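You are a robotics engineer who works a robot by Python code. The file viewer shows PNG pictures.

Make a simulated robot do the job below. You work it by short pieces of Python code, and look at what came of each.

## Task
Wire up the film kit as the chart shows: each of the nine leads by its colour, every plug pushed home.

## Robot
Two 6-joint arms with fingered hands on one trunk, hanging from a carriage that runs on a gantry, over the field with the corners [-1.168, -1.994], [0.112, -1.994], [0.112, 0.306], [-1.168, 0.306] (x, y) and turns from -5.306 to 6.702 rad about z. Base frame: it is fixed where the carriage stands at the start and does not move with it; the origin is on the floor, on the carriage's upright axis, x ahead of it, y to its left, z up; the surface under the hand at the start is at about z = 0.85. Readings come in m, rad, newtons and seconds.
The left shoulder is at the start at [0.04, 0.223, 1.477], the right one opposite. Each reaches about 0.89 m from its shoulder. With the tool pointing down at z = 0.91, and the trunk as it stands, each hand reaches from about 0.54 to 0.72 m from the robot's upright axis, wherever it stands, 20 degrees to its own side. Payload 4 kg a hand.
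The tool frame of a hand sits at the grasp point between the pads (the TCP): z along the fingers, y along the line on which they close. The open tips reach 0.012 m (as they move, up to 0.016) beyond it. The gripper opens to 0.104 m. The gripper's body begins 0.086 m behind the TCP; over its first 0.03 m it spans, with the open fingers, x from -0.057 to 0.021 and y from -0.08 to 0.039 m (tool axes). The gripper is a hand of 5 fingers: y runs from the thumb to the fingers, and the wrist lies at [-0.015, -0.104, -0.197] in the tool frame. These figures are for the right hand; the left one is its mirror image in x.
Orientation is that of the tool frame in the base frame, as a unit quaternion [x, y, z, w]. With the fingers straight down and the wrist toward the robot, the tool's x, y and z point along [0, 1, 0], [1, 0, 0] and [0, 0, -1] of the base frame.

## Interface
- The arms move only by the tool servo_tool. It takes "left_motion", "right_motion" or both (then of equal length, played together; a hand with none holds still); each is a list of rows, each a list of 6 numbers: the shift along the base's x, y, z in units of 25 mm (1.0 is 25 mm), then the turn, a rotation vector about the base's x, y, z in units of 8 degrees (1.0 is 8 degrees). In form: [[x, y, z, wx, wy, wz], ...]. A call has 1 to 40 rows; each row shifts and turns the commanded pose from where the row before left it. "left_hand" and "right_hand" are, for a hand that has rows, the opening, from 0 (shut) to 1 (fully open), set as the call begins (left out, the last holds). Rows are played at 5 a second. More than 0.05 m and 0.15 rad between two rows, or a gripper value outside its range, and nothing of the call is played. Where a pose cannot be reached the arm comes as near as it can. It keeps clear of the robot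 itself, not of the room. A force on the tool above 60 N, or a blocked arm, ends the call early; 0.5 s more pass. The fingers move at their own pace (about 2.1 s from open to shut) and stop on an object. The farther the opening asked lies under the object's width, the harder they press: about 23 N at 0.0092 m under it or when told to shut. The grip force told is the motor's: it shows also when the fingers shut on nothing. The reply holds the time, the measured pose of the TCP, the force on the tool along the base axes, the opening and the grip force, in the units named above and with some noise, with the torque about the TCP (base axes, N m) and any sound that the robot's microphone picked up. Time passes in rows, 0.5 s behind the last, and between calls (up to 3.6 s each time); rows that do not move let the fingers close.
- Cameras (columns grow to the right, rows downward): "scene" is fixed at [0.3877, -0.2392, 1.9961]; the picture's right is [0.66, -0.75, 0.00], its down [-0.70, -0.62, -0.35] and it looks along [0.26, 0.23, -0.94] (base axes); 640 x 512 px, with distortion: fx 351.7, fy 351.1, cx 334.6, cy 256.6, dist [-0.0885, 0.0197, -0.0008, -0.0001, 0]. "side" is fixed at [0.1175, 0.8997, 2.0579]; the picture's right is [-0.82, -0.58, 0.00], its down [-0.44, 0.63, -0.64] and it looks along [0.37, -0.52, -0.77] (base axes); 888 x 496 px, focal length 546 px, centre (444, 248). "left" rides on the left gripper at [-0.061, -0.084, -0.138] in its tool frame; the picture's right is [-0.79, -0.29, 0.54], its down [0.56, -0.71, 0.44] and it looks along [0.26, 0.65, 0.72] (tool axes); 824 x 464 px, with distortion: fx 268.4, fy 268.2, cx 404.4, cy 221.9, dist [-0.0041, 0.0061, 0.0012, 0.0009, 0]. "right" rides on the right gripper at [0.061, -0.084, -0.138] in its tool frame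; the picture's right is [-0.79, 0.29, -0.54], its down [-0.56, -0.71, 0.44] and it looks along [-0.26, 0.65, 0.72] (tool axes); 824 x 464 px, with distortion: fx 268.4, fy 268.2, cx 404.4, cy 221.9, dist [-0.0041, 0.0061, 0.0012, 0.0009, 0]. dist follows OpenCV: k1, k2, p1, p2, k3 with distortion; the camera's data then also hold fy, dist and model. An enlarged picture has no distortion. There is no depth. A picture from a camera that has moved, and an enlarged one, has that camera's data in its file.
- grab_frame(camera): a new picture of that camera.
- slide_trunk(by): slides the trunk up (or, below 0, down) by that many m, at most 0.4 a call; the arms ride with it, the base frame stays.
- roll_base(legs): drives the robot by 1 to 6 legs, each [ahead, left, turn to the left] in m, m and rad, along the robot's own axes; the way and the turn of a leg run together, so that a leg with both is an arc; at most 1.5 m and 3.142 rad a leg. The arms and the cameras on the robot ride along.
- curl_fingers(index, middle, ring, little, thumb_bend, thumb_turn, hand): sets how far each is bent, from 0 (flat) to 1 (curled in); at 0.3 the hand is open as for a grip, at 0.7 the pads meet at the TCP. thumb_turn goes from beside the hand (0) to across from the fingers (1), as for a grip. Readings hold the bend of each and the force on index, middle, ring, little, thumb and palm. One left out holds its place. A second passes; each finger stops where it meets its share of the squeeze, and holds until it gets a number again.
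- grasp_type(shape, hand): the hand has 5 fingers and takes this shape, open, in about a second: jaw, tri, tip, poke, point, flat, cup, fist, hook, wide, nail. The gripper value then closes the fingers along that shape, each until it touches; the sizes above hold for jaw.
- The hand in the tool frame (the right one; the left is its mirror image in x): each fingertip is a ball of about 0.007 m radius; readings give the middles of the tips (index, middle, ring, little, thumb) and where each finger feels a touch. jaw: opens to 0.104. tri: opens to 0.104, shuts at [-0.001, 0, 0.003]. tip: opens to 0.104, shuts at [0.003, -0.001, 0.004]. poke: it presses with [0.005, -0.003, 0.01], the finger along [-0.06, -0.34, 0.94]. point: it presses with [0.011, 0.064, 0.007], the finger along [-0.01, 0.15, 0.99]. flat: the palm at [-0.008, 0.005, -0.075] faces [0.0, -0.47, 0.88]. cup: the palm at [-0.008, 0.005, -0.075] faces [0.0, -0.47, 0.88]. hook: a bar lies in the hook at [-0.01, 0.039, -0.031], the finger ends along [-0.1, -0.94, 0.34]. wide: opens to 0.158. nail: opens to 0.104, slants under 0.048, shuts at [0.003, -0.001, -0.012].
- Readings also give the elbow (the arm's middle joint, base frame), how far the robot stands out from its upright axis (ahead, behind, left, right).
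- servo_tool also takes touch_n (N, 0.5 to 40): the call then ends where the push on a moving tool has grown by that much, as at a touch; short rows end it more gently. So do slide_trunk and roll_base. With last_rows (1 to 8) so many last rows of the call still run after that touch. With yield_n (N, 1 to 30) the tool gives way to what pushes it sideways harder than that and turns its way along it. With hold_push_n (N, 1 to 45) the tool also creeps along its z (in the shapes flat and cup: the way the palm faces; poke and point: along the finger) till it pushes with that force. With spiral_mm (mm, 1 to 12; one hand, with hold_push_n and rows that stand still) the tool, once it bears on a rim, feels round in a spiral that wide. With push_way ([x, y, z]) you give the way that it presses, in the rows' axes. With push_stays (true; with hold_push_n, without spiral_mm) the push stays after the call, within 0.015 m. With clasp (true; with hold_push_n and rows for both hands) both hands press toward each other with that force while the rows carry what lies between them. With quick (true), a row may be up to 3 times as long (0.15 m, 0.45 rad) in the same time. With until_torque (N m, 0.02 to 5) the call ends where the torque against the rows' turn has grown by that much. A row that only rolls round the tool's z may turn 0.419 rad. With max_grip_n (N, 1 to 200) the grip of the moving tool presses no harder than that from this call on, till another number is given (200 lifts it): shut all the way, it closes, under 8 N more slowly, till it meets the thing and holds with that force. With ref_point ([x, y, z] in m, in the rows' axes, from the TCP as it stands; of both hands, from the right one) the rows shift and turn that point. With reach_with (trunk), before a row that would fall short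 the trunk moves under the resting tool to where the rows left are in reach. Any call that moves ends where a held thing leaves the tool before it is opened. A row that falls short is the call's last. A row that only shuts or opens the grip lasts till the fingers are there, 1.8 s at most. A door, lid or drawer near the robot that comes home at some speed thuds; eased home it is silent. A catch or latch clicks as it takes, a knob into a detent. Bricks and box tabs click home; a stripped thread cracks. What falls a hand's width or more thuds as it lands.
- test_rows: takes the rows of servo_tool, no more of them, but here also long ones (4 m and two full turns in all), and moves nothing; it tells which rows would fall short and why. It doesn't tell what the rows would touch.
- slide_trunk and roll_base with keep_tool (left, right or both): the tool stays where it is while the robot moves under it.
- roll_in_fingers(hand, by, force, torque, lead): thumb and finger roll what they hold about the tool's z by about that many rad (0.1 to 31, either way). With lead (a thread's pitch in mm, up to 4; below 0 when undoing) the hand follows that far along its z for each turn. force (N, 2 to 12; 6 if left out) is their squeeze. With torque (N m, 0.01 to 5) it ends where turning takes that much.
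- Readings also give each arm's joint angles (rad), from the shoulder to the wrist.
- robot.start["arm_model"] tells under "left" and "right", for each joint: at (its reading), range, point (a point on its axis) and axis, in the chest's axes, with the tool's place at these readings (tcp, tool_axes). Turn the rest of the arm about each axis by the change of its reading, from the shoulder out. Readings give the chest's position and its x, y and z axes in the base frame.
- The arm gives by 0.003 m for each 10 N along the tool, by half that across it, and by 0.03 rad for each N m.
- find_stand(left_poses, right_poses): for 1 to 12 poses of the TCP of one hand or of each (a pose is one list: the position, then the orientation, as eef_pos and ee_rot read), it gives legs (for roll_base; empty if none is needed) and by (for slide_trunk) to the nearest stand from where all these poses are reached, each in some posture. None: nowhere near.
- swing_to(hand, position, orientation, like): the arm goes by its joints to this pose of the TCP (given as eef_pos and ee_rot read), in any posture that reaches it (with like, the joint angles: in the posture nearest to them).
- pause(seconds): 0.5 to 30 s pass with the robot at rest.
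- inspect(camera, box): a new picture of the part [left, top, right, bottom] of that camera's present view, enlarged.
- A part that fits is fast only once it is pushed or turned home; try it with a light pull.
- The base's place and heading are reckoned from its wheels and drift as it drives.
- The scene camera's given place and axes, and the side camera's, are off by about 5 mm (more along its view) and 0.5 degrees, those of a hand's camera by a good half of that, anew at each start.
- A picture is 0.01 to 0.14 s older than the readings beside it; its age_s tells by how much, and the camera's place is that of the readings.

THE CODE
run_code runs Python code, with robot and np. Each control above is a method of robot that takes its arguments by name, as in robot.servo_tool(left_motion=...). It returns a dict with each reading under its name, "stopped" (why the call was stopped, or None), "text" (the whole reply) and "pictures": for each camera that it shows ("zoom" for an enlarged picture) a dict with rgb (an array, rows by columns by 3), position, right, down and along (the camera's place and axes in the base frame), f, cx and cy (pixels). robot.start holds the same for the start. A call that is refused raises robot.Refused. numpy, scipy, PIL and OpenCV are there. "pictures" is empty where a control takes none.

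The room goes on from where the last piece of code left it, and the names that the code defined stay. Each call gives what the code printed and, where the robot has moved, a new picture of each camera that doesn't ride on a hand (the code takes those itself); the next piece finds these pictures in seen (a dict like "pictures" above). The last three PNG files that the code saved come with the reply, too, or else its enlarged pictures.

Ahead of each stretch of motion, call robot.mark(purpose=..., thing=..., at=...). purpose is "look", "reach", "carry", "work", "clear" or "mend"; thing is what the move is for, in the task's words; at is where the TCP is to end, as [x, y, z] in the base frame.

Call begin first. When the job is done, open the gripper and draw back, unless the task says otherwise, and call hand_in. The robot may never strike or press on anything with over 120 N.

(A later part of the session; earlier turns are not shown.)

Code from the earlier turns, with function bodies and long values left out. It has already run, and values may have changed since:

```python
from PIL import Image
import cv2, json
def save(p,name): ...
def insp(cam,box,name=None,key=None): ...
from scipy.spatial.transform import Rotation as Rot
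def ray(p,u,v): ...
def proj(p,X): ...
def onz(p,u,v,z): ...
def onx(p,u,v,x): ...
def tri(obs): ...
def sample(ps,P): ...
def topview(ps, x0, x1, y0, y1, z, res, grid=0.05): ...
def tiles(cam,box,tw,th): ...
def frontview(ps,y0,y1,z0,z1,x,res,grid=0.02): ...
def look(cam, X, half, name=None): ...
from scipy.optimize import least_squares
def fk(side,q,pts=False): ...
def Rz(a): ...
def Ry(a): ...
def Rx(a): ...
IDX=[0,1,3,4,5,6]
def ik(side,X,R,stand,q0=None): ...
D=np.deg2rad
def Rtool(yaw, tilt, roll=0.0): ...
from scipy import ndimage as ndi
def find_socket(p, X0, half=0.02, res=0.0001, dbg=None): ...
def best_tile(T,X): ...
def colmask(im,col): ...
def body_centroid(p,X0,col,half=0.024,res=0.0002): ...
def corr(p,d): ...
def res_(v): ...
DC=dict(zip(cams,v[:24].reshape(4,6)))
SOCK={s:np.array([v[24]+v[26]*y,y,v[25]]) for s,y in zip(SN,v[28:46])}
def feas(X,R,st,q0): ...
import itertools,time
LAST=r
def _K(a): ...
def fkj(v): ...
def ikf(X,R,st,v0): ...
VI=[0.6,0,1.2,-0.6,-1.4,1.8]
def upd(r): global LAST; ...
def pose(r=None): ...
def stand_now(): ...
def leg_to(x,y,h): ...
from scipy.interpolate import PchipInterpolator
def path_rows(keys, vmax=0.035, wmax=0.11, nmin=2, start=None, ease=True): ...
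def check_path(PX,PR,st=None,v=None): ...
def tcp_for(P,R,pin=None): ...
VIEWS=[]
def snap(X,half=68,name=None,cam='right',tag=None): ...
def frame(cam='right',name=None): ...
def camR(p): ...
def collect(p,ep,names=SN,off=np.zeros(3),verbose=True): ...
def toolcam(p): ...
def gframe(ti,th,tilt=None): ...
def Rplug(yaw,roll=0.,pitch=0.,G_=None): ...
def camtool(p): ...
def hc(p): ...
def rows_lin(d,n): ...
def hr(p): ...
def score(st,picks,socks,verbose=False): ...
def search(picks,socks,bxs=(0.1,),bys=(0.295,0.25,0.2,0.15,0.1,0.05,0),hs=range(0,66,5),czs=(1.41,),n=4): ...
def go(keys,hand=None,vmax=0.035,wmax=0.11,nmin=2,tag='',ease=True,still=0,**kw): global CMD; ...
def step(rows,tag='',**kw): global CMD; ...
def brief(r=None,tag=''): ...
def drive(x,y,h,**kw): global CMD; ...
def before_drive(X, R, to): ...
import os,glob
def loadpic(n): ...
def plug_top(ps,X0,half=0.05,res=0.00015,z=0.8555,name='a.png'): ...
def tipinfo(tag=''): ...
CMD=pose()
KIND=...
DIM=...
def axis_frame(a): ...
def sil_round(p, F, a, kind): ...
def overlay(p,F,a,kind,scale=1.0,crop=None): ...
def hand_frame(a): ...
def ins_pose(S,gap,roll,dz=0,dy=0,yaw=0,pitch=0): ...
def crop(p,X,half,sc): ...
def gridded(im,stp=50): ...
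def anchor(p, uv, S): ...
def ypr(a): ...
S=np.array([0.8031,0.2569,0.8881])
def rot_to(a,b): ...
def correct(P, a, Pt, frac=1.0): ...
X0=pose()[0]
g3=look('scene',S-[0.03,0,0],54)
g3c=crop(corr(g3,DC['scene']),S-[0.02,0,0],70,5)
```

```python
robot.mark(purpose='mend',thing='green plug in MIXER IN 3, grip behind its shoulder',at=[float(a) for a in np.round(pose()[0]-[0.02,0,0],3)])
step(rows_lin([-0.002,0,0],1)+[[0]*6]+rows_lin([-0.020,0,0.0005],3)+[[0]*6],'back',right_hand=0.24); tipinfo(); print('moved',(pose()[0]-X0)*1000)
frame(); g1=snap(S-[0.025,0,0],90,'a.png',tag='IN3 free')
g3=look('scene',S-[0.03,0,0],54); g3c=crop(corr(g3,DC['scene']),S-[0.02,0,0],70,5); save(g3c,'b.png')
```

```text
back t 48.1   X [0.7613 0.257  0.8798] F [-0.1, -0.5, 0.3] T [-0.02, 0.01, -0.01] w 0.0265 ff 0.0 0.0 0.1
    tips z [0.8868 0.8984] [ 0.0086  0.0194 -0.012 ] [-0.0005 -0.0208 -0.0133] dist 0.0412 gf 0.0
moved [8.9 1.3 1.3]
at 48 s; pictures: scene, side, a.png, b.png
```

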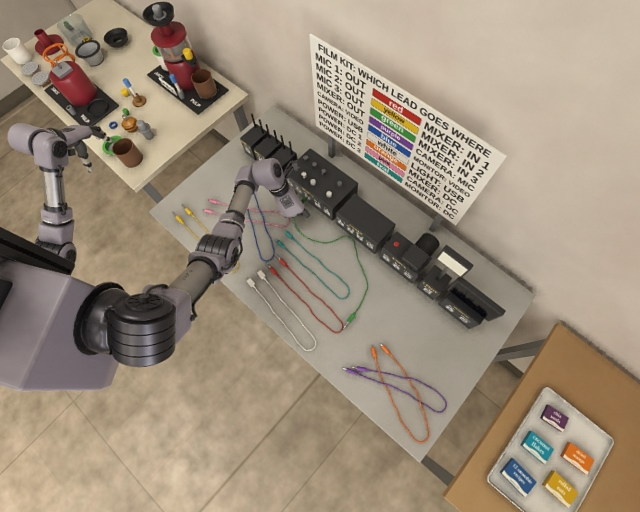

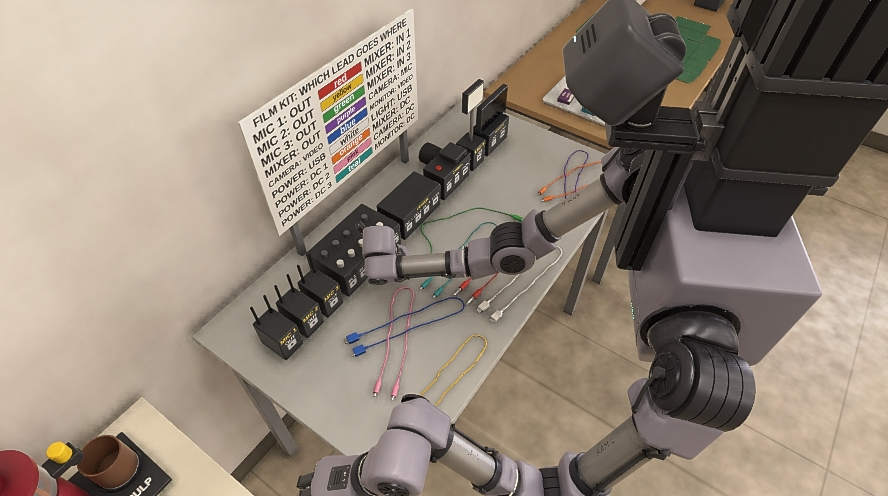

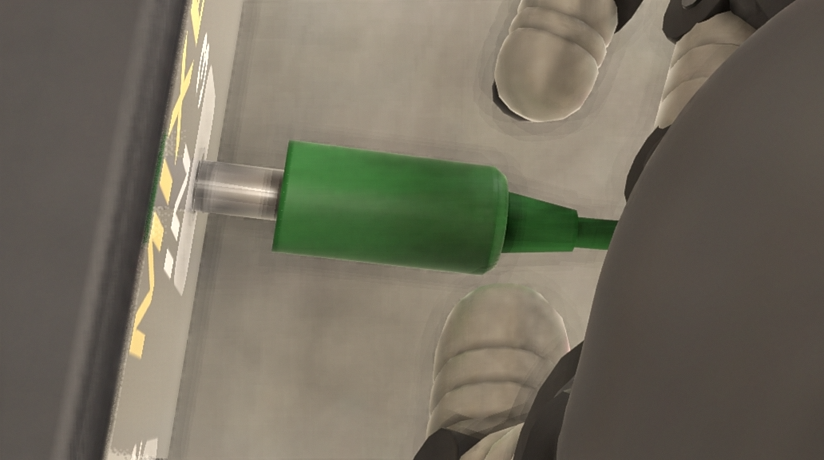

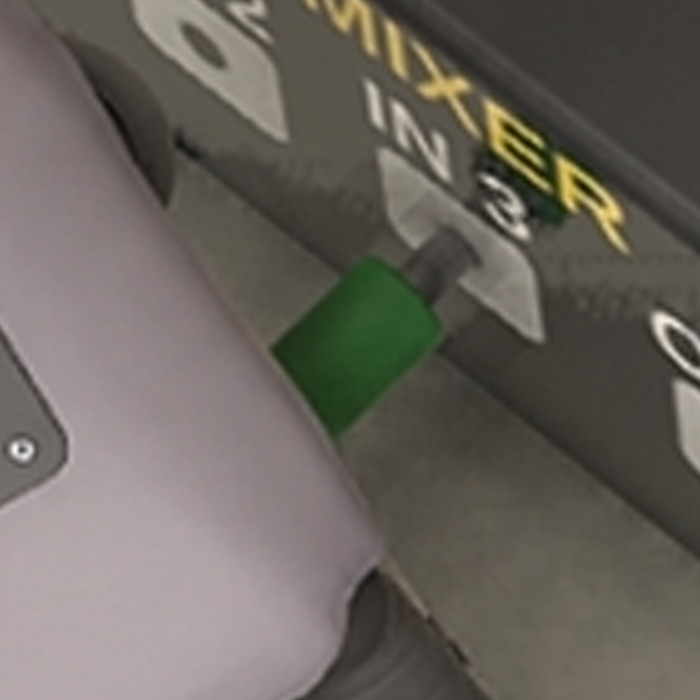

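```python
step(rows_lin([-0.004,0,0],1)+[[0]*6],'back')
step([[0]*6]*3,'close',right_hand=0.0); tipinfo()
frame(); g1=snap(S-[0.025,0,0],90,'a.png',tag='IN3 neck')
robot.mark(purpose='work',thing='push green plug home in MIXER IN 3',at=[float(a) for a in np.round(pose()[0]+[0.013,0,0],3)])
X1=pose()[0]
step(rows_lin([0.024,0,0],16),'push',touch_n=28); tipinfo(); print('moved',(pose()[0]-X1)*1000)
frame(); g1=snap(S-[0.025,0,0],90,'b.png',tag='IN3 neck')
g3=look('scene',S-[0.03,0,0],54); g3c=crop(corr(g3,DC['scene']),S-[0.02,0,0],70,5); save(g3c,'c.png')
```

```text
back t 48.8   X [0.7568 0.2569 0.8791] F [0.1, -0.3, 0.5] T [-0.01, -0.03, -0.03] w 0.0259 ff 0.0 0.0 0.0
close t 51.1   X [0.756  0.2569 0.8774] F [-1.8, -1.1, 0.3] T [0.02, 0.02, -0.1] w 0.0002 ff 21.5 16.7 0.1
    tips z [0.8885 0.8925] [ 0.0061  0.0045 -0.012 ] [-0.0012 -0.0086 -0.0138] dist 0.0151 gf 23.4
push t 54.5   X [0.7677 0.2565 0.8758] F [-26.4, -0.6, 7.1] T [0.0, -0.24, -0.19] w 0.0028 ff 45.4 21.7 0.1
    ['heard: snap']
    tips z [0.8884 0.8921] [ 0.0061  0.0036 -0.0133] [-0.0011 -0.0089 -0.015 ] dist 0.0145 gf 22.9
moved [11.7 -0.4 -1.6]
at 55 s; pictures: scene, side, a.png, b.png, c.png
```

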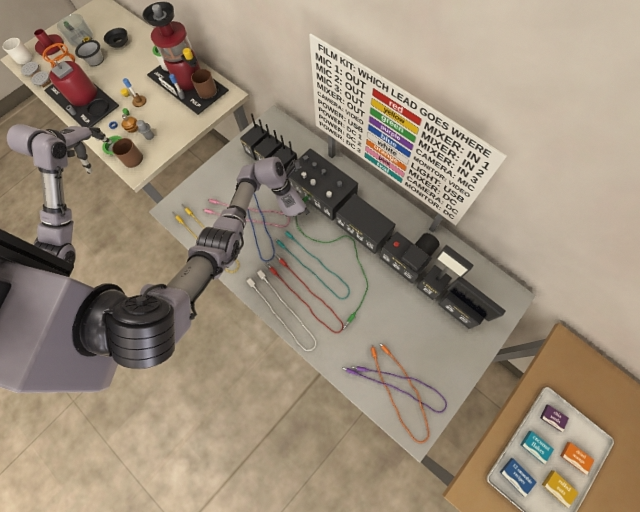

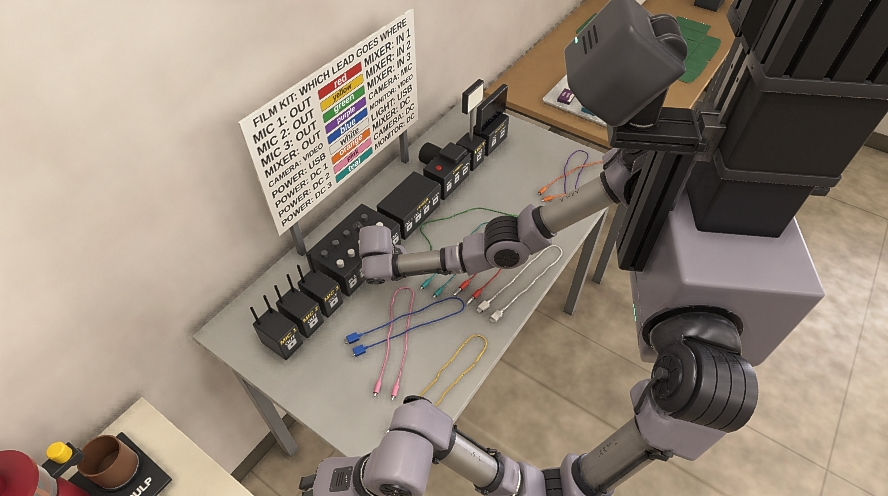

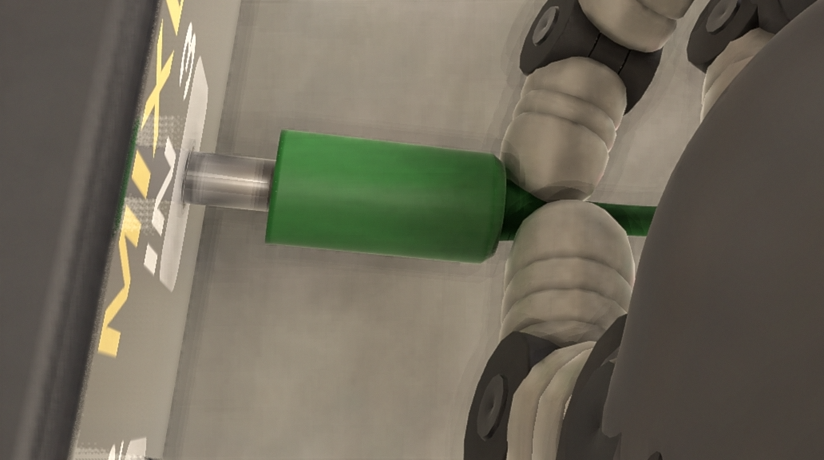

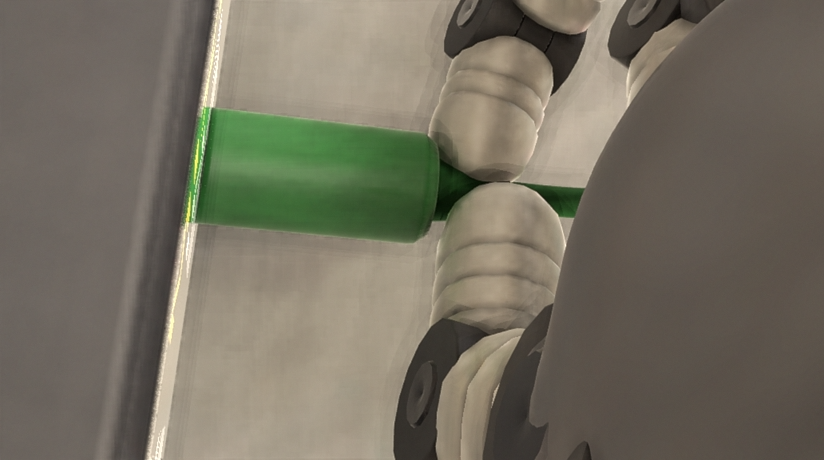

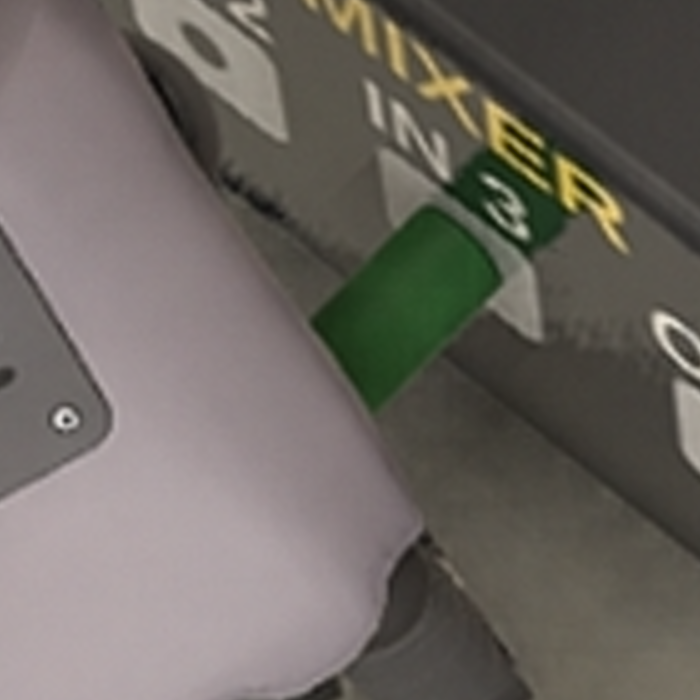

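```python
print(CMD[0],pose()[0])
step(rows_lin([-0.0150,0,0],3)+[[0]*6]*2,'pull'); tipinfo(); print('moved',(pose()[0]-X1)*1000)
frame(); g1=snap(S-[0.025,0,0],90,'a.png',tag='IN3 pulled')
f1=corr(look('scene',[0.575,-0.135,0.858],54),DC['scene']); plug_top([f1],[0.575,-0.135],half=0.06,res=0.0002,z=0.8586,name='b.png')
print(body_centroid(f1,np.array([0.575,-0.135,0.8586]),'green',half=0.035)[1])
```

```text
[0.779  0.2567 0.8775] [0.7677 0.2565 0.8758]
pull t 55.6   X [0.7667 0.2564 0.8786] F [2.7, -0.5, 0.0] T [0.03, 0.08, -0.07] w 0.0004 ff 22.3 17.6 0.1
    tips z [0.8894 0.894 ] [ 0.0061  0.0042 -0.0116] [-0.0013 -0.0092 -0.014 ] dist 0.0155 gf 22.4
moved [10.7 -0.5  1.2]
[ 0.57870745 -0.13997309  0.8586    ]
at 56 s; pictures: scene, side, a.png, b.png
```

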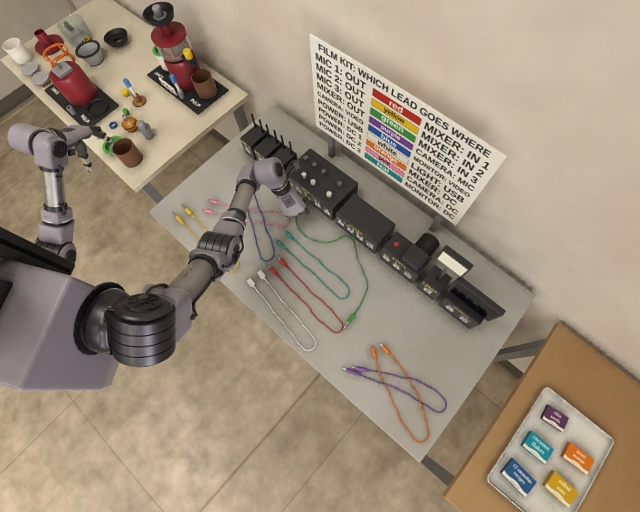

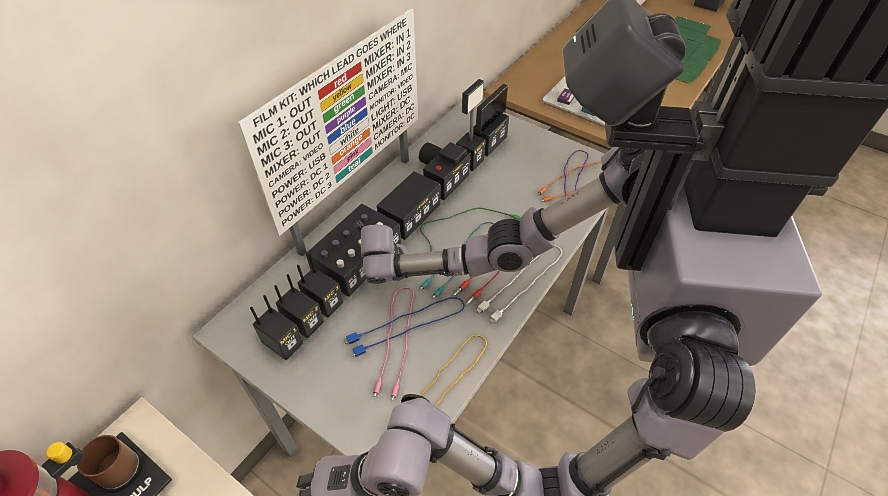

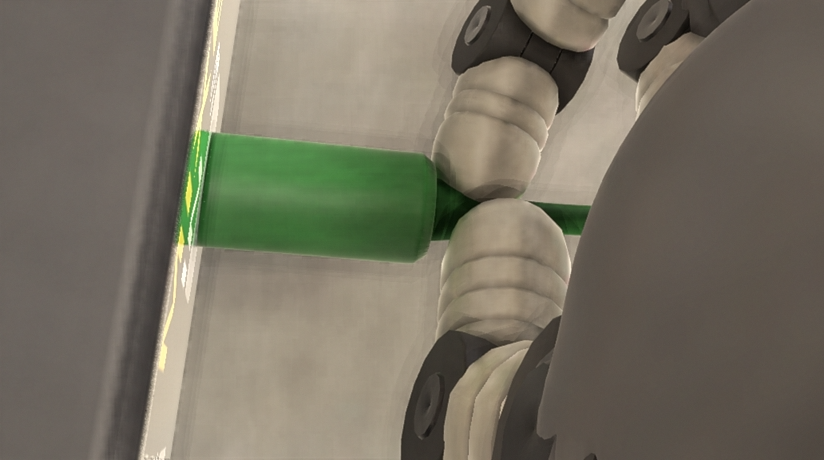

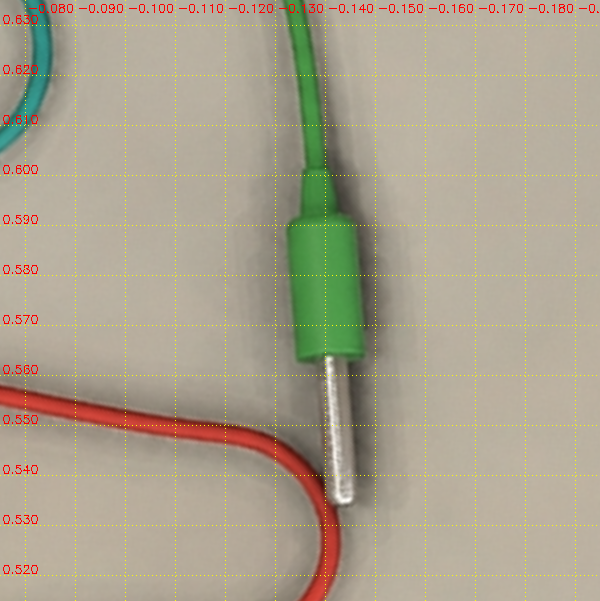

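```python
def bil(im,uv): 
    return cv2.remap(im,uv[...,0].astype(np.float32),uv[...,1].astype(np.float32),cv2.INTER_LINEAR,borderMode=cv2.BORDER_REPLICATE)
def dirv(yaw,pitch): return np.array([np.cos(yaw)*np.cos(pitch),np.sin(yaw)*np.cos(pitch),np.sin(pitch)])
def chroma_score(im,col):
    m=colmask(im,col)
    f=im.astype(np.float32)+4; c=f/f.sum(2,keepdims=True)-1/3
    if m.sum()<20: return np.zeros(im.shape[:2],np.float32)
    ref=np.median(c[m],0); bg=np.median(c[~m],0); d=ref-bg
    s=((c-bg)@d)/(d@d); near=ndi.binary_dilation(m,iterations=4)
    return np.clip(s*near,0,1).astype(np.float32)
def fit_round(views,F0,a0,col,occ=None,sF=0.004,sy=D(8),sp=D(3),zfix=None,verbose=False):
    kind=KIND[col]; d=DIM[kind]
    SC=[chroma_score(p['rgb'],col) for p in views]; GR=[cv2.GaussianBlur(p['rgb'].astype(np.float32).mean(2),(0,0),0.8) for p in views]
    x0=np.r_[F0,np.arctan2(a0[1],a0[0]),np.arcsin(a0[2]/np.linalg.norm(a0)),np.zeros(len(views))]; x=x0.copy()
    for it,(rng,usepin) in enumerate(((0.007,0),(0.004,0),(0.002,0),(0.0012,1),(0.0008,1),(0.0006,1))):
        C=[]
        for vi,p in enumerate(views):
            a=dirv(x[3],x[4]); P,N,K=sil_round(p,x[:3],a,kind); uv=proj(p,P); ppm=p['f']/np.linalg.norm(x[:3]-p['position'])
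            t=proj(p,P+0.001*np.where((K<2)[:,None],a,np.cross(a,P-x[:3])/d['rb']))-uv; t/=np.linalg.norm(t,axis=1,keepdims=True)+1e-9
            n=np.c_[-t[:,1],t[:,0]]; ctr=proj(p,np.where((K<2)[:,None],P-0.002*N,x[:3]-0.004*a+0*P)); n*=np.sign(((uv-ctr)*n).sum(1))[:,None]
            s=np.arange(-rng*ppm,rng*ppm+0.01,0.25); Q=uv[:,None]+s[None,:,None]*n[:,None]
            pr=bil(SC[vi],Q); g=np.abs(np.gradient(bil(GR[vi],Q),axis=1))*4; h,w=SC[vi].shape
            for i in range(len(P)):
                if not(2<uv[i,0]<w-3 and 2<uv[i,1]<h-3): continue
                if K[i]==1:
                    if not usepin: continue
                    j=np.argmax(g[i]*np.exp(-0.5*(s/(0.6*rng*ppm))**2))
                    if g[i,j]>2.5 and 0<j<len(s)-1: C.append((vi,i,uv[i]+s[j]*n[i],n[i],0.6,ppm))
                else:
                    js=np.where((pr[i,:-1]>=0.5)&(pr[i,1:]<0.5))[0]
                    if len(js)==0: continue
                    j=js[np.argmin(np.abs(s[js]))]; e=s[j]+0.25*(pr[i,j]-0.5)/(pr[i,j]-pr[i,j+1])
                    if occ is not None and K[i]==0 and occ(p,uv[i]+e*n[i]): continue
                    C.append((vi,i,uv[i]+e*n[i],n[i],1.0,ppm))
        def rs(x):
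            a=dirv(x[3],x[4]); U=[];KK=[]
            for p in views:
                P,N,K=sil_round(p,x[:3],a,kind); U.append(proj(p,P)); KK.append(K)
            r=[wt*((U[vi][i]-q)@n+(x[5+vi] if KK[vi][i]!=1 else 0))/max(0.5,0.00012*ppm) for vi,i,q,n,wt,ppm in C]
            return np.array(r)
        def pri(x): return np.r_[(x[:3]-x0[:3])/(sF if zfix is None else np.array([sF,sF,zfix])),(x[3]-x0[3])/sy,(x[4]-x0[4])/sp,x[5:]/0.4]*3
        sc=max(1.0,rng/0.0008)
        def allr(x):
            r=rs(x); return np.r_[np.sign(r)*sc*np.sqrt(np.log1p((r/sc)**2)),pri(x)]
        x=least_squares(allr,x,x_scale=np.r_[[0.001]*3,0.02,0.02,np.ones(len(views))],max_nfev=15).x
    r=rs(x); info=[(sum(1 for c,e in zip(C,r) if c[0]==vi and abs(e)<2),sum(1 for c in C if c[0]==vi)) for vi in range(len(views))]
    return x[:3],dirv(x[3],x[4]),info
def finger_occ(p,q):
    if 'tips' not in p: return False
    for k in (0,4):
        c=p['X']+p['R']@p['tips'][k]; r=0.0085*p['f']/np.linalg.norm(c-p['position'])
        if k==4 and np.linalg.norm(proj(p,c)-q)<r: return True
    return False
def panel(views,F,a,kind,S=None,size=420,span=0.036,ctr=None):
    out=[]
    for p in views:
        ppm=p['f']/np.linalg.norm(F-p['position']); sc=size/(2*span*ppm); u,v=proj(p,F+0.008*a if ctr is None else ctr)
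        M=np.array([[sc,0,size/2-u*sc],[0,sc,size/2-v*sc]]); im=cv2.warpAffine(p['rgb'],M,(size,size),flags=cv2.INTER_CUBIC)
        T=lambda X:(np.atleast_2d(proj(p,X))@M[:,:2].T+M[:,2])
        P=outline_pts(p,F,a,kind)
        for q in T(P): cv2.circle(im,(int(round(q[0]*4)),int(round(q[1]*4))),3,(255,0,255) ,-1,cv2.LINE_AA,2)
        if S is not None:
            for q in T(np.array([S-[s,0,0] for s in np.arange(0,0.05,0.002)])): cv2.circle(im,(int(round(q[0]*4)),int(round(q[1]*4))),3,(0,255,255),-1,cv2.LINE_AA,2)
        out.append(im)
    return np.hstack(out)
def outline_pts(p,F,a,kind):
    P,N,K=sil_round(p,F,a,kind); return np.r_[P[::2],[F+DIM[kind]['lp']*a]]
zs=[f[:-5] for f in sorted(os.listdir('pics')) if f.endswith('zoom.json')]
scz=[q for q in (loadpic(n) for n in zs[-20:]) if abs(q['position'][2]-1.9961)<1e-3]; print(len(scz))
hv=[p for p in VIEWS if p['tag'] in('IN3 standoff','IN3 near')]
for k,(h_,s0) in enumerate(zip(hv,scz[-8:-6] if len(scz)>=8 else scz[:2])):
    s0=corr(s0,DC['scene']); A=anchor(hr(h_),find_socket(hr(h_),S)[0],S); B=anchor(s0,find_socket(s0,SOCK['IN3'])[0],S)
    X,R=h_['X'],h_['R']; t=time.time()
    F,a,info=fit_round([A,B],X+R@np.array([0.0177,-0.008,-0.005]),R@np.array([0.9147,-0.2329,0.3302]),'green',finger_occ)
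    print((F+0.03*a-S)*1000,(F-S)*1000,ypr(a),info,R.T@(F-X),time.time()-t)
    Image.fromarray(panel([A,B],F,a,'jack',S)).save('ab'[k]+'.png')
```

```text
8
[-18.54276709   3.76526111  -6.4914793 ] [-48.4980826    2.15548369  -6.19535508] [ 3.1 -0.6] [(87, 95), (47, 47)] [ 0.01614945 -0.00785124 -0.00389114] 2.403042793273926
[-5.6105231  -0.58487789 -1.62480236] [-35.57742351   0.23055377  -0.47591108] [-1.6 -2.2] [(90, 94), (42, 42)] [ 0.01512103 -0.00873427 -0.00300912] 1.9741785526275635
at 56 s; pictures: a.png, b.png
```

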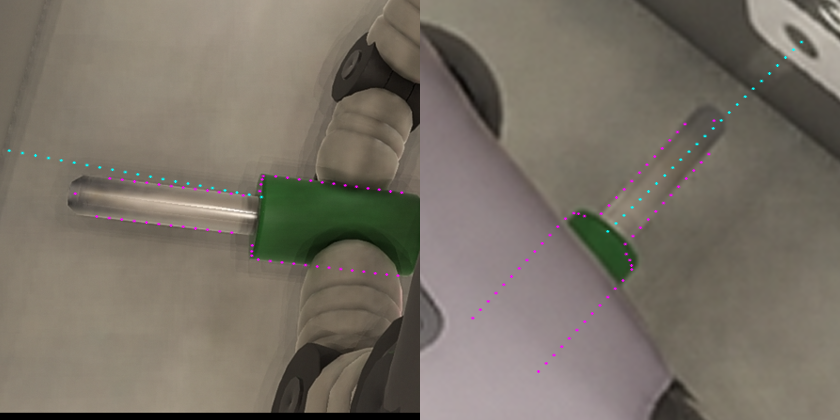

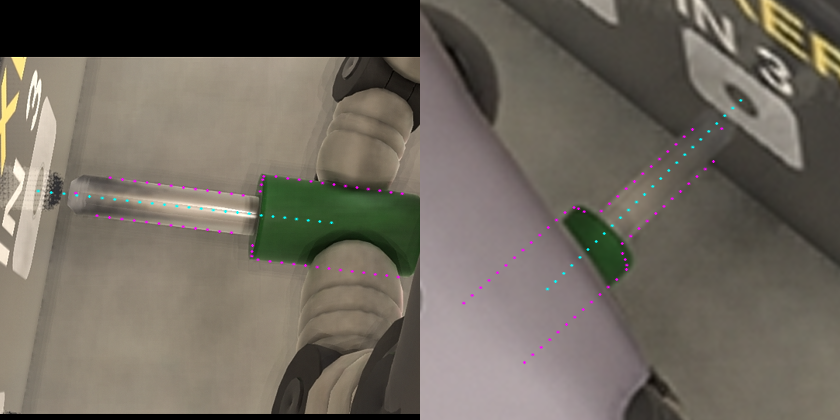

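```python
G,PIN=gframe([0.0070,0.0080,-0.012],[0.0006,-0.0152,-0.0128]); print(G,PIN)
ZP=0.859
def score(st,picks,socks,verbose=False):
    m=9
    for (x,y,a) in picks:
        for z in (ZP-0.003,ZP+0.06):
            R=Rplug(D(a)); v,mg,el=ikf(tcp_for([x,y,z],R),R,st,[0.4,0.2,1.3,0,-1.2,0.6-D(a-90)]); m=min(m,mg,(el[2]-0.97)*10,1.35-v[1])
            if verbose: print('pick',np.round(v,2),round(mg,2),np.round(el,2))
            if m<0 and not verbose: return m
    for (n,rl) in socks:
        for d in ([-0.008,0,0],[-0.08,0,0.02]):
            R=Rplug(0,D(rl)); v,mg,el=ikf(tcp_for(SOCK[n]+d,R),R,st,VI); m=min(m,mg,(el[2]-0.97)*10,1.35-v[1])
            if verbose: print(n,np.round(v,2),round(mg,2),np.round(el,2))
            if m<0 and not verbose: return m
    return m
print(stand_now()); score(stand_now(),[(0.5787,-0.14,185)],[],True)
print(search([(0.5787,-0.14,185)],[],czs=(1.35,1.38,1.41)))
for n in ('MIC1','MIC2','MIC3'):
    for rl in (15,30): print(n,rl,search([],[(n,rl)],bxs=(0.105,),bys=(0.3,),hs=range(20,71,5),czs=(1.29,1.32,1.35,1.38,1.41),n=3))
```

```text
[[ 0.90157042 -0.2657822   0.34136578]
 [-0.26061685 -0.96346047 -0.06182867]
 [ 0.3453254  -0.03322277 -0.93789478]] [ 0.0038 -0.0036 -0.0124]
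(0.0974, 0.2374, 0.494, 1.4099)
pick [-0.1   0.92  1.03  1.69 -1.4  -1.42] 0.61 [ 0.38 -0.18  1.2 ]
pick [-0.33  1.15  1.29  1.95 -1.27 -1.31] 0.73 [ 0.37 -0.22  1.27]
[(0.62, (0.1, 0, 30, 1.41)), (0.56, (0.1, 0.05, 25, 1.41)), (0.56, (0.1, 0.05, 25, 1.38)), (0.54, (0.1, 0, 30, 1.38))]
MIC1 15 [(0.07, (0.105, 0.3, 60, 1.35)), (0.06, (0.105, 0.3, 60, 1.38)), (0.06, (0.105, 0.3, 55, 1.32))]
MIC1 30 [(0.17, (0.105, 0.3, 45, 1.32)), (0.16, (0.105, 0.3, 50, 1.32)), (0.16, (0.105, 0.3, 45, 1.29))]
MIC2 15 [(0.17, (0.105, 0.3, 50, 1.38)), (0.16, (0.105, 0.3, 45, 1.35)), (0.13, (0.105, 0.3, 55, 1.41))]
MIC2 30 [(0.25, (0.105, 0.3, 40, 1.35)), (0.24, (0.105, 0.3, 40, 1.38)), (0.23, (0.105, 0.3, 45, 1.38))]
MIC3 15 [(0.24, (0.105, 0.3, 45, 1.41)), (0.21, (0.105, 0.3, 40, 1.38)), (0.19, (0.105, 0.3, 35, 1.35))]
MIC3 30 [(0.31, (0.105, 0.3, 40, 1.41)), (0.27, (0.105, 0.3, 35, 1.41)), (0.27, (0.105, 0.3, 35, 1.38))]
at 56 s; pictures: none, as the robot has not moved
```

```python
def cur_ypr():
    M=CMD[1]@G; return Rot.from_matrix(M).as_euler('ZYX')  # yaw, -pitch, roll of the grasp frame
def pinch(): X,R=pose(); T=np.array(LAST['right_fingertips']); return X+R@(T[0]+T[4])/2
def key(P,yaw,roll=0.): R=Rplug(yaw,roll); return (tcp_for(P,R),R)
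def sweep(P0,P1,y0,y1,r0=0.,r1=0.,n=None):
    n=n or max(1,int(np.ceil(abs(y1-y0)/D(60))))
    return [key(np.array(P0)+(np.array(P1)-P0)*i/n,y0+(y1-y0)*i/n,r0+(r1-r0)*i/n) for i in range(1,n+1)]
def jumps(keys,vmax=0.035,wmax=0.11):
    rows,PX,PR=path_rows(keys,vmax,wmax,start=CMD); st=stand_now(); v=np.array(LAST['right_joint angles'])[IDX]; V=[v]; ms=[]
    for X,R in zip(PX,PR): v,mg,el=ikf(X,R,st,v); V.append(v); ms.append(mg)
    V=np.array(V); print('rows',len(rows),'max joint step',np.round(np.abs(np.diff(V,axis=0)).max(0),2),'margin',round(min(ms),2),'end',np.round(v,2))
def release(open_=0.24):
    step([[0]*6]*2,'open',right_hand=open_)
def table_fit(col,Pc,yaw,name='a.png',extra=()):
    kind=KIND[col]; a0=dirv(yaw,0); zc=0.8485+DIM[kind]['rb']; frame(); p=hr(snap(np.r_[Pc[:2],zc]+0.012*a0,100,tag=col+' table'))
    F,a,info=fit_round([p],np.r_[Pc[:2],zc]+0.014*a0,a0,col,finger_occ,zfix=0.00005,sp=D(0.1))
    Image.fromarray(panel([p],F,a,kind,size=460,span=0.045,ctr=F)).save(name); print('fit centre',np.round(F-0.014*a,4),'yaw',ypr(a)[0],info); return F,a
Pc=np.array([0.5787,-0.140,0.859]); yaw=D(184.8)
robot.mark(purpose='clear',thing='green plug in MIXER IN 3',at=[0.73,0.25,0.93])
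release()
P0=pinch(); r0=cur_ypr()[2]
robot.mark(purpose='reach',thing='green lead, second plug',at=[0.58,-0.14,0.85])
Ph=Pc-0.003*dirv(yaw,0)
keys=[key(P0+[-0.012,0,0.03],0,r0),key([0.71,0.21,0.955],D(18),r0*0.6)]+sweep([0.71,0.21,0.955],Ph+[0,0.02,0.075],D(18),yaw-D(12),r0*0.6,0)+[key(Ph+[0,0,0.026],yaw)]
jumps(keys,0.035,0.135)
go(keys,hand=0.26,wmax=0.135,still=1,tag='hover'); tipinfo()
F,a=table_fit('green',Pc,yaw)
```

```text
open t 56.8   X [0.7655 0.2547 0.8784] F [-0.2, -0.9, -0.8] T [0.03, 0.03, -0.05] w 0.027 ff 0.0 0.0 0.1
rows 27 max joint step [0.18 0.18 0.21 0.83 0.21 0.77] margin 0.28 end [-0.19  1.01  1.16  1.79 -1.36 -1.35]
hover t 61.3   X [ 0.6182 -0.0342  0.9283] F [0.5, -0.1, 0.1] T [-0.01, 0.0, -0.01] w 0.0268 ff 0.0 0.0 0.1
    ["right hand out of reach, approached as far as the arm can: row 20 (row 20: the arm can't take that pose from this posture; short by 0.014 m and 0.087 rad)"]
    n 28 margin 0.28 err mm [ 36.7 102.7  56.4] deg [ -1.92   1.2  -51.37]
    tips z [0.9399 0.9425] [ 0.008   0.0187 -0.0115] [-0.0001 -0.0212 -0.0129] dist 0.0407 gf 0.1
fit centre [ 0.5789 -0.1423  0.8555] yaw -175.7 [(13, 13)]
at 61 s; pictures: scene, side, a.png
```

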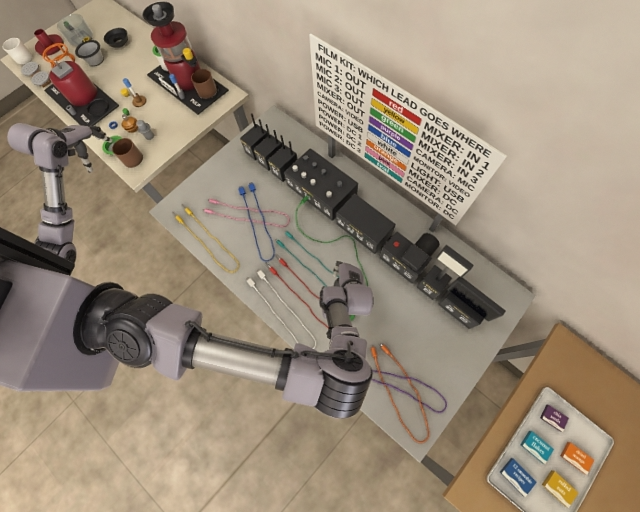

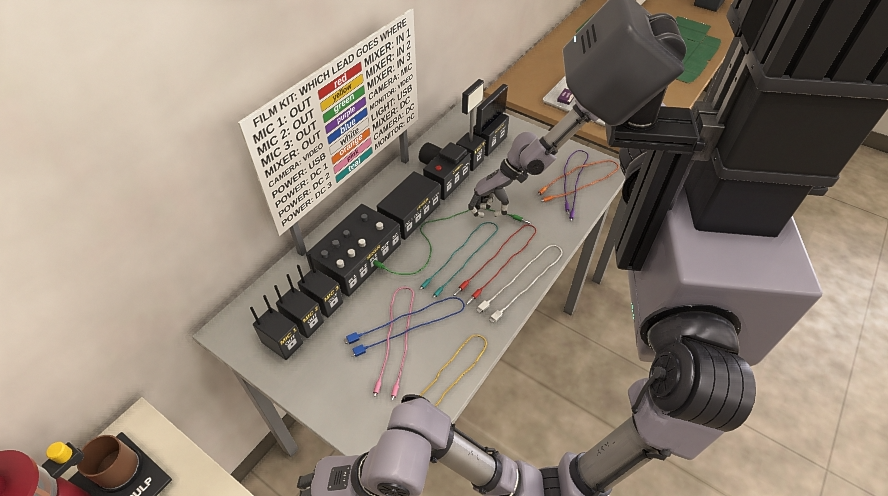

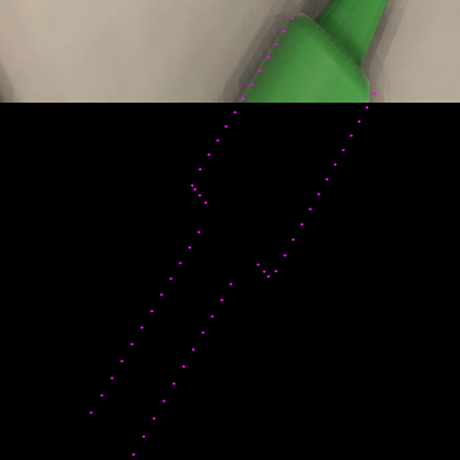

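```python
print(LAST['right_joint angles'],LAST['right_elbow']); CMD=pose(); print(np.rad2deg(cur_ypr()))
keys=[key(Ph+[0,0.02,0.06],yaw-D(12)),key(Ph+[0,0,0.026],yaw)]
jumps(keys,0.03,0.11)
rows,PX,PR=path_rows(keys,0.03,0.11,start=CMD)
r=robot.test_rows(right_motion=rows); print(r['text'], [k for k in r])
```

```text
[-0.902, 1.484, 0.0, 1.852, 1.438, -0.115, 0.288] [0.3976, -0.2404, 1.3645]
[133.41791483  -0.42452334   2.15206863]
rows 11 max joint step [0.12 0.09 0.09 0.53 0.16 0.54] margin 0.29 end [-0.19  1.01  1.16  1.79 -1.36 -1.35]
every row is in reach
right fingertips at the last pose, as now bent (base frame): [[0.582, -0.116, 0.885], [0.607, -0.142, 0.914], [0.624, -0.148, 0.916], [0.64, -0.154, 0.917], [0.583, -0.156, 0.886]] ['stopped', 'text', 'every row is in reach', 'right fingertips at the last pose, as now bent (base frame)', 'pictures']
at 61 s; pictures: scene, side
```

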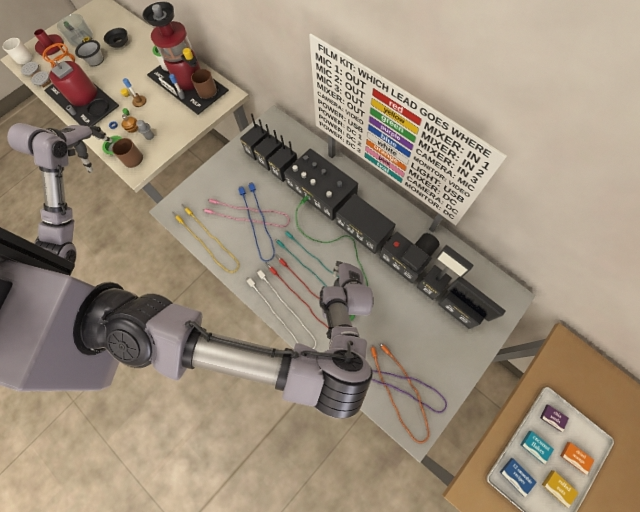

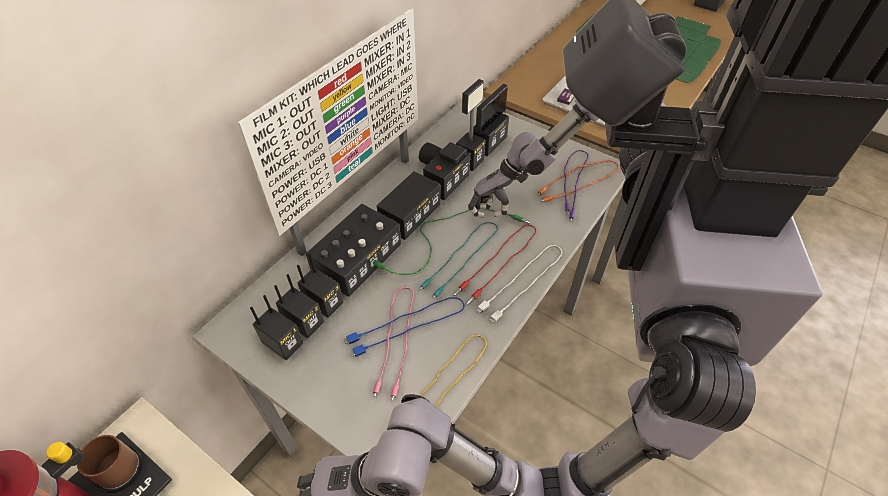

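```python
def jpath(keys,vmax=0.035,wmax=0.12,jmax=0.22,seeds=None,st=None,start=None,v0=None):
    st=st or stand_now(); X0,R0_=start or CMD; v=np.array(LAST['right_joint angles'])[IDX] if v0 is None else np.array(v0); V=[]
    for i,(X,R) in enumerate([(X0,R0_)]+list(keys)):
        if seeds and i>0 and seeds[i-1] is not None: v=seeds[i-1]
        v,mg,el=ikf(X,R,st,v); assert mg>-0.002 or i==0,('ik',i,mg,v); V.append(v)
    V=np.array(V); Q=Rz(st[2]); o=np.array([st[0],st[1],st[3]])
    W=lambda v:(lambda x:(Q@x[0]+o,Q@x[1],Q@x[2][2]+o))(fkj(v))
    Ps=[W(v) for v in V]
    seg=[max(np.linalg.norm(Ps[i+1][0]-Ps[i][0])/vmax,np.linalg.norm(Rot.from_matrix(Ps[i+1][1]@Ps[i][1].T).as_rotvec())/wmax,np.abs(V[i+1]-V[i]).max()/jmax,0.3) for i in range(len(keys))]
    s=np.r_[0,np.cumsum(seg)]; f=PchipInterpolator(s,V); uu=np.linspace(0,s[-1],200); PP=[W(v) for v in f(uu)]; VV=f(uu)
    cost=np.r_[0,np.cumsum([max(np.linalg.norm(PP[i+1][0]-PP[i][0])/vmax,np.linalg.norm(cv2.Rodrigues(PP[i+1][1]@PP[i][1].T)[0])/wmax,np.abs(VV[i+1]-VV[i]).max()/jmax) for i in range(199)])]
    n=max(3,int(np.ceil(cost[-1]+1.8))); w=np.ones(n)
    if n>=4: w[0]=w[-1]=0.35; w[1]=min(w[1],0.8); w[-2]=min(w[-2],0.75)
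    u=np.interp(np.r_[0,np.cumsum(w)]/w.sum()*cost[-1],cost,uu); Vn=f(u); P=[W(v) for v in Vn]
    PX=np.array([p[0] for p in P]); PR=np.array([p[1] for p in P]); PX[0],PR[0]=X0,R0_; PX[-1],PR[-1]=keys[-1]
    dX=np.diff(PX,axis=0); dR=np.array([Rot.from_matrix(PR[i+1]@PR[i].T).as_rotvec() for i in range(n)])
    info=dict(n=n,min_q6=round(float(np.abs(Vn[:,4]).min()),2),max_q2=round(float(Vn[:,1].max()),2),elbow_z=round(min(p[2][2] for p in P),3),end=np.round(Vn[-1],2))
    return np.c_[dX/0.025,dR/D(8)].tolist(),PX,PR,info
# rough hand outline in the tool frame, for clearance checks
HP=np.array([[0.007,0.02,-0.012],[0,-0.022,-0.013],[0,-0.045,-0.016],[0.01,0.05,-0.04],[-0.01,0.015,-0.032],[-0.03,0.012,-0.036],[-0.05,0.008,-0.044],[0.061,-0.084,-0.138],[0.07,-0.09,-0.14],[-0.015,-0.104,-0.197],[0.015,0.02,-0.08],[-0.055,0.02,-0.08]])
HR=np.array([0.008,0.008,0.01,0.01,0.009,0.009,0.009,0.016,0.016,0.06,0.012,0.012])
BOX=[((0.802,0.92),(-0.45,0.60),(0.84,0.94)),((0.83,0.90),(0.15,0.37),(0.84,0.957)),((0.812,0.90),(-0.21,-0.06),(0.84,0.962)),((0.86,0.90),(0.385,0.60),(0.84,1.0)),
     ((0.833,0.86),(-0.315,-0.23),(1.07,1.135)),((0.838,0.853),(-0.28,-0.265),(0.9,1.08)),((0.835,0.86),(-0.472,-0.32),(0.9,1.037)),((0.95,1.1),(-0.3,0.45),(0.84,1.5))]
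def clearance(PX,PR,tip=None):
    best=(9,); low=9
    for k,(X,R) in enumerate(zip(PX,PR)):
        P=X+HP@R.T; r=HR
        if tip is not None: P=np.r_[P,[X+R@tip]]; r=np.r_[HR,0.003]
        if 0<k<len(PX)-1: low=min(low,(P[:,2]-r).min()-0.8485)
        for bi,b in enumerate(BOX):
            b=np.array(b); d=np.linalg.norm(np.maximum(0,np.maximum(b[:,0]-P,P-b[:,1])),axis=1)-r; j=d.argmin()
            if d[j]<best[0]: best=(round(float(d[j]),3),k,int(j),bi)
    return best,round(float(low),3)
def run_rows(rows,target,hand=None,tag='',test=True,**kw):
    global CMD
    if test:
        t=robot.test_rows(right_motion=rows); assert 'every row is in reach' in t['text'],t['text']
    if hand is not None: kw['right_hand']=hand
    r=upd(robot.servo_tool(right_motion=rows,**kw)); X,R=pose()
    ok=r['stopped'] is None and 'out of reach' not in r['text']
    CMD=(np.array(target[0],float),target[1]) if ok else pose(); brief(r,tag)
    print('    err mm',np.round((X-target[0])*1000,1),'deg',np.round(np.rad2deg(Rot.from_matrix(R@target[1].T).as_rotvec()),1))
    assert ok or 'touch_n' in kw,'ended short'
    return r
def jgo(keys,hand=None,tag='',still=0,vmax=0.035,wmax=0.12,jmax=0.22,seeds=None,tip=None,dry=False,minclear=0.002,**kw):
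    rows,PX,PR,info=jpath(keys,vmax,wmax,jmax,seeds); c=clearance(PX,PR,tip); print('  path',info,'clear',c)
    if dry: print(np.round(PX[::2],3)); return
    assert c[0][0]>minclear and info['elbow_z']>0.96
    return run_rows(rows+[[0]*6]*still,keys[-1],hand,tag,**kw)
def go(keys,hand=None,vmax=0.035,wmax=0.11,nmin=2,tag='',ease=True,still=0,**kw):
    rows,PX,PR=path_rows(keys,vmax,wmax,nmin,start=CMD,ease=ease)
    return run_rows(rows+[[0]*6]*still,keys[-1],hand,tag,test=len(rows)>6,**kw)
jgo([key(Ph+[0,0.01,0.05],yaw-D(8)),key(Ph+[0,0,0.026],yaw)],still=1,tag='hover'); tipinfo()
F,a=table_fit('green',Pc,yaw)
```

```text
path {'n': 11, 'min_q6': 0.21, 'max_q2': 1.41, 'elbow_z': np.float64(1.225), 'end': array([-0.19,  1.01,  1.16,  1.79, -1.36, -1.35])} clear ((0.119, 0, 11, 0), 0.036)
hover t 64.0   X [ 0.5826 -0.1365  0.8698] F [0.0, 0.2, -0.3] T [0.0, 0.03, 0.0] w 0.0268 ff 0.0 0.0 0.1
    err mm [ 1.1  0.4 -2.1] deg [-0.2 -0.1  0. ]
    tips z [0.8821 0.8832] [ 0.008   0.0187 -0.0115] [-0.0001 -0.0212 -0.0129] dist 0.0407 gf 0.1
fit centre [ 0.5752 -0.1423  0.8555] yaw -175.6 [(101, 101)]
at 64 s; pictures: scene, side, a.png
```

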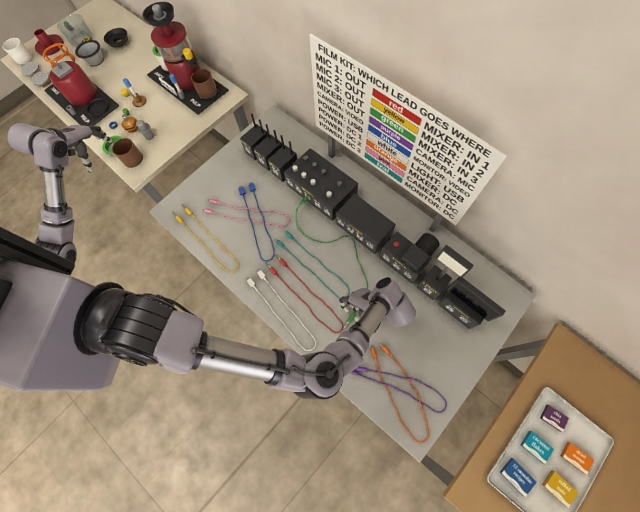

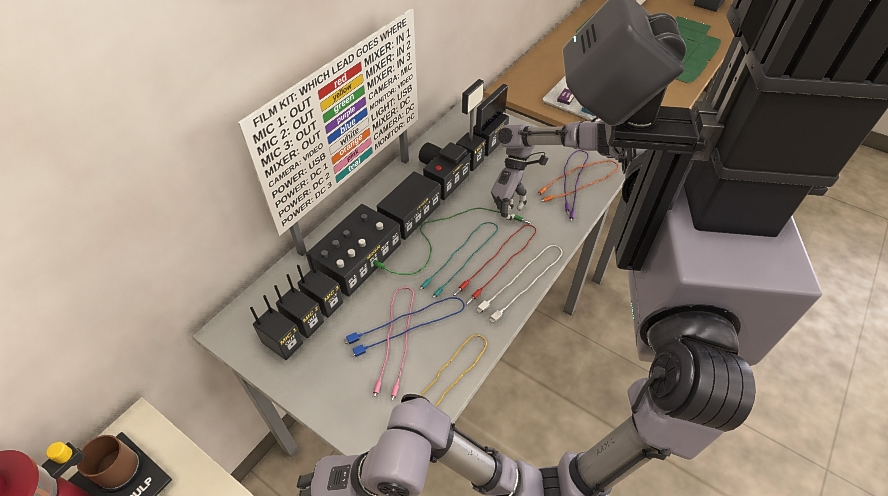

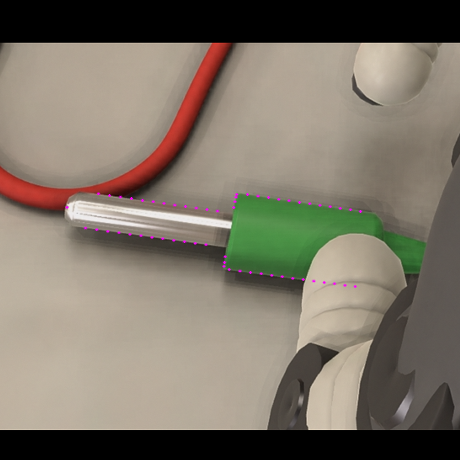

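```python
def grasp(F,a,back=0.018,zt=0.859):
    global CMD
    yaw=np.arctan2(a[1],a[0]); R=Rplug(yaw); P=F-back*a; P[2]=zt+0.0045
    bias=pose()[0]-CMD[0]; bias[2]=0
    rows,PX,PR=path_rows([(tcp_for(P,R,PIN+[0,0.001,0])-0.5*bias,R)],0.009,0.06,start=CMD,ease=False)
    rows+=rows_lin([0,0,-0.0143],11)
    step(rows,'touch',touch_n=3.0); tipinfo()
    X,R=pose(); d=axis_frame(a).T@(X+R@PIN-F); print('    pinch vs plug front (along, left)',np.round(d[:2]*1000,1))
    assert LAST['stopped'] and abs(d[1])<0.005 and pinch()[2]<zt+0.0025,'check the touch'
    close_on_table()
def close_on_table():
    global CMD
    step([[0]*6]*4,'close',right_hand=0.0,max_grip_n=5,hold_push_n=3,push_way=[0,0,-1]); CMD=pose(); tipinfo()
def inhand_view(name='a.png',tag='held'):
    X,R=pose(); frame(); return snap(X+R@np.array([0.018,-0.005,-0.007]),90,name,tag=tag)
grasp(F,a)
step(rows_lin([0,0,0.024],3),'lift',max_grip_n=200); tipinfo()
inhand_view()
to=(0.1,0.297,D(42)); print(score(to+(1.41,),[],[('MIC3',20)],True))
Xb,Rb=before_drive(*key([0.715,0.36,0.945],D(14),D(12)),to); print(Xb)
jgo([key(pinch()+[0.005,0.015,0.05],yaw-D(10)),(Xb,Rb)],dry=True)
```

```text
touch t 67.0 STOP stopped in row 11 (right hand): the force on the tool changed by as mu X [ 0.5799 -0.138   0.8448] F [0.4, 0.1, 2.2] T [0.05, -0.02, -0.02] w 0.0266 ff 2.0 0.2 0.1
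    tips z [0.8572 0.8586] [ 0.008   0.0187 -0.0115] [ 0.0005 -0.021  -0.0131] dist 0.0404 gf 0.1
    pinch vs plug front (along, left) [-18.9  -1. ]
close t 68.7   X [ 0.5779 -0.1395  0.8447] F [-0.8, -1.0, 3.1] T [0.02, 0.01, 0.04] w 0.0091 ff 5.0 6.4 0.1
    tips z [0.8582 0.859 ] [ 0.0072  0.0077 -0.0123] [ 0.0006 -0.0143 -0.014 ] dist 0.023 gf 5.8
lift t 69.7   X [ 0.5772 -0.1389  0.8665] F [0.2, -0.2, 0.2] T [0.0, -0.04, -0.01] w 0.0077 ff 9.0 9.0 0.0
    tips z [0.88   0.8808] [ 0.0072  0.0077 -0.0123] [-0.0004 -0.0137 -0.0144] dist 0.0228 gf 10.8
MIC3 [ 0.71  0.04  0.64 -0.28 -1.46  2.74] 0.27 [0.47 0.31 1.17]
MIC3 [ 0.46 -0.05  1.13 -0.35 -1.71  2.71] 0.29 [0.4  0.29 1.12]
0.26608273573593744
[0.70964781 0.15292193 0.93154088]
Traceback (most recent call last):
  File "code54", line 22, in <module>
    jgo([key(pinch()+[0.005,0.015,0.05],yaw-D(10)),(Xb,Rb)],dry=True)
    ~~~^^^^^^^^^^^^^^^^^^^^^^^^^^^^^^^^^^^^^^^^^^^^^^^^^^^^^^^^^^^^^^
  File "code53", line 47, in jgo
    rows,PX,PR,info=jpath(keys,vmax,wmax,jmax,seeds); c=clearance(PX,PR,tip); print('  path',info,'clear',c)
                    ~~~~~^^^^^^^^^^^^^^^^^^^^^^^^^^^
  File "code53", line 6, in jpath
    v,mg,el=ikf(X,R,st,v); assert mg>-0.002 or i==0,('ik',i,mg,v); V.append(v)
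                                  ^^^^^^^^^^^^^^^^^
AssertionError: ('ik', 2, np.float64(-3.095237536113017), array([-1.15192   ,  2.56563   ,  1.90481018,  2.86234   ,  0.84217146,  1.09522948]))
at 70 s; pictures: scene, side, a.png
```

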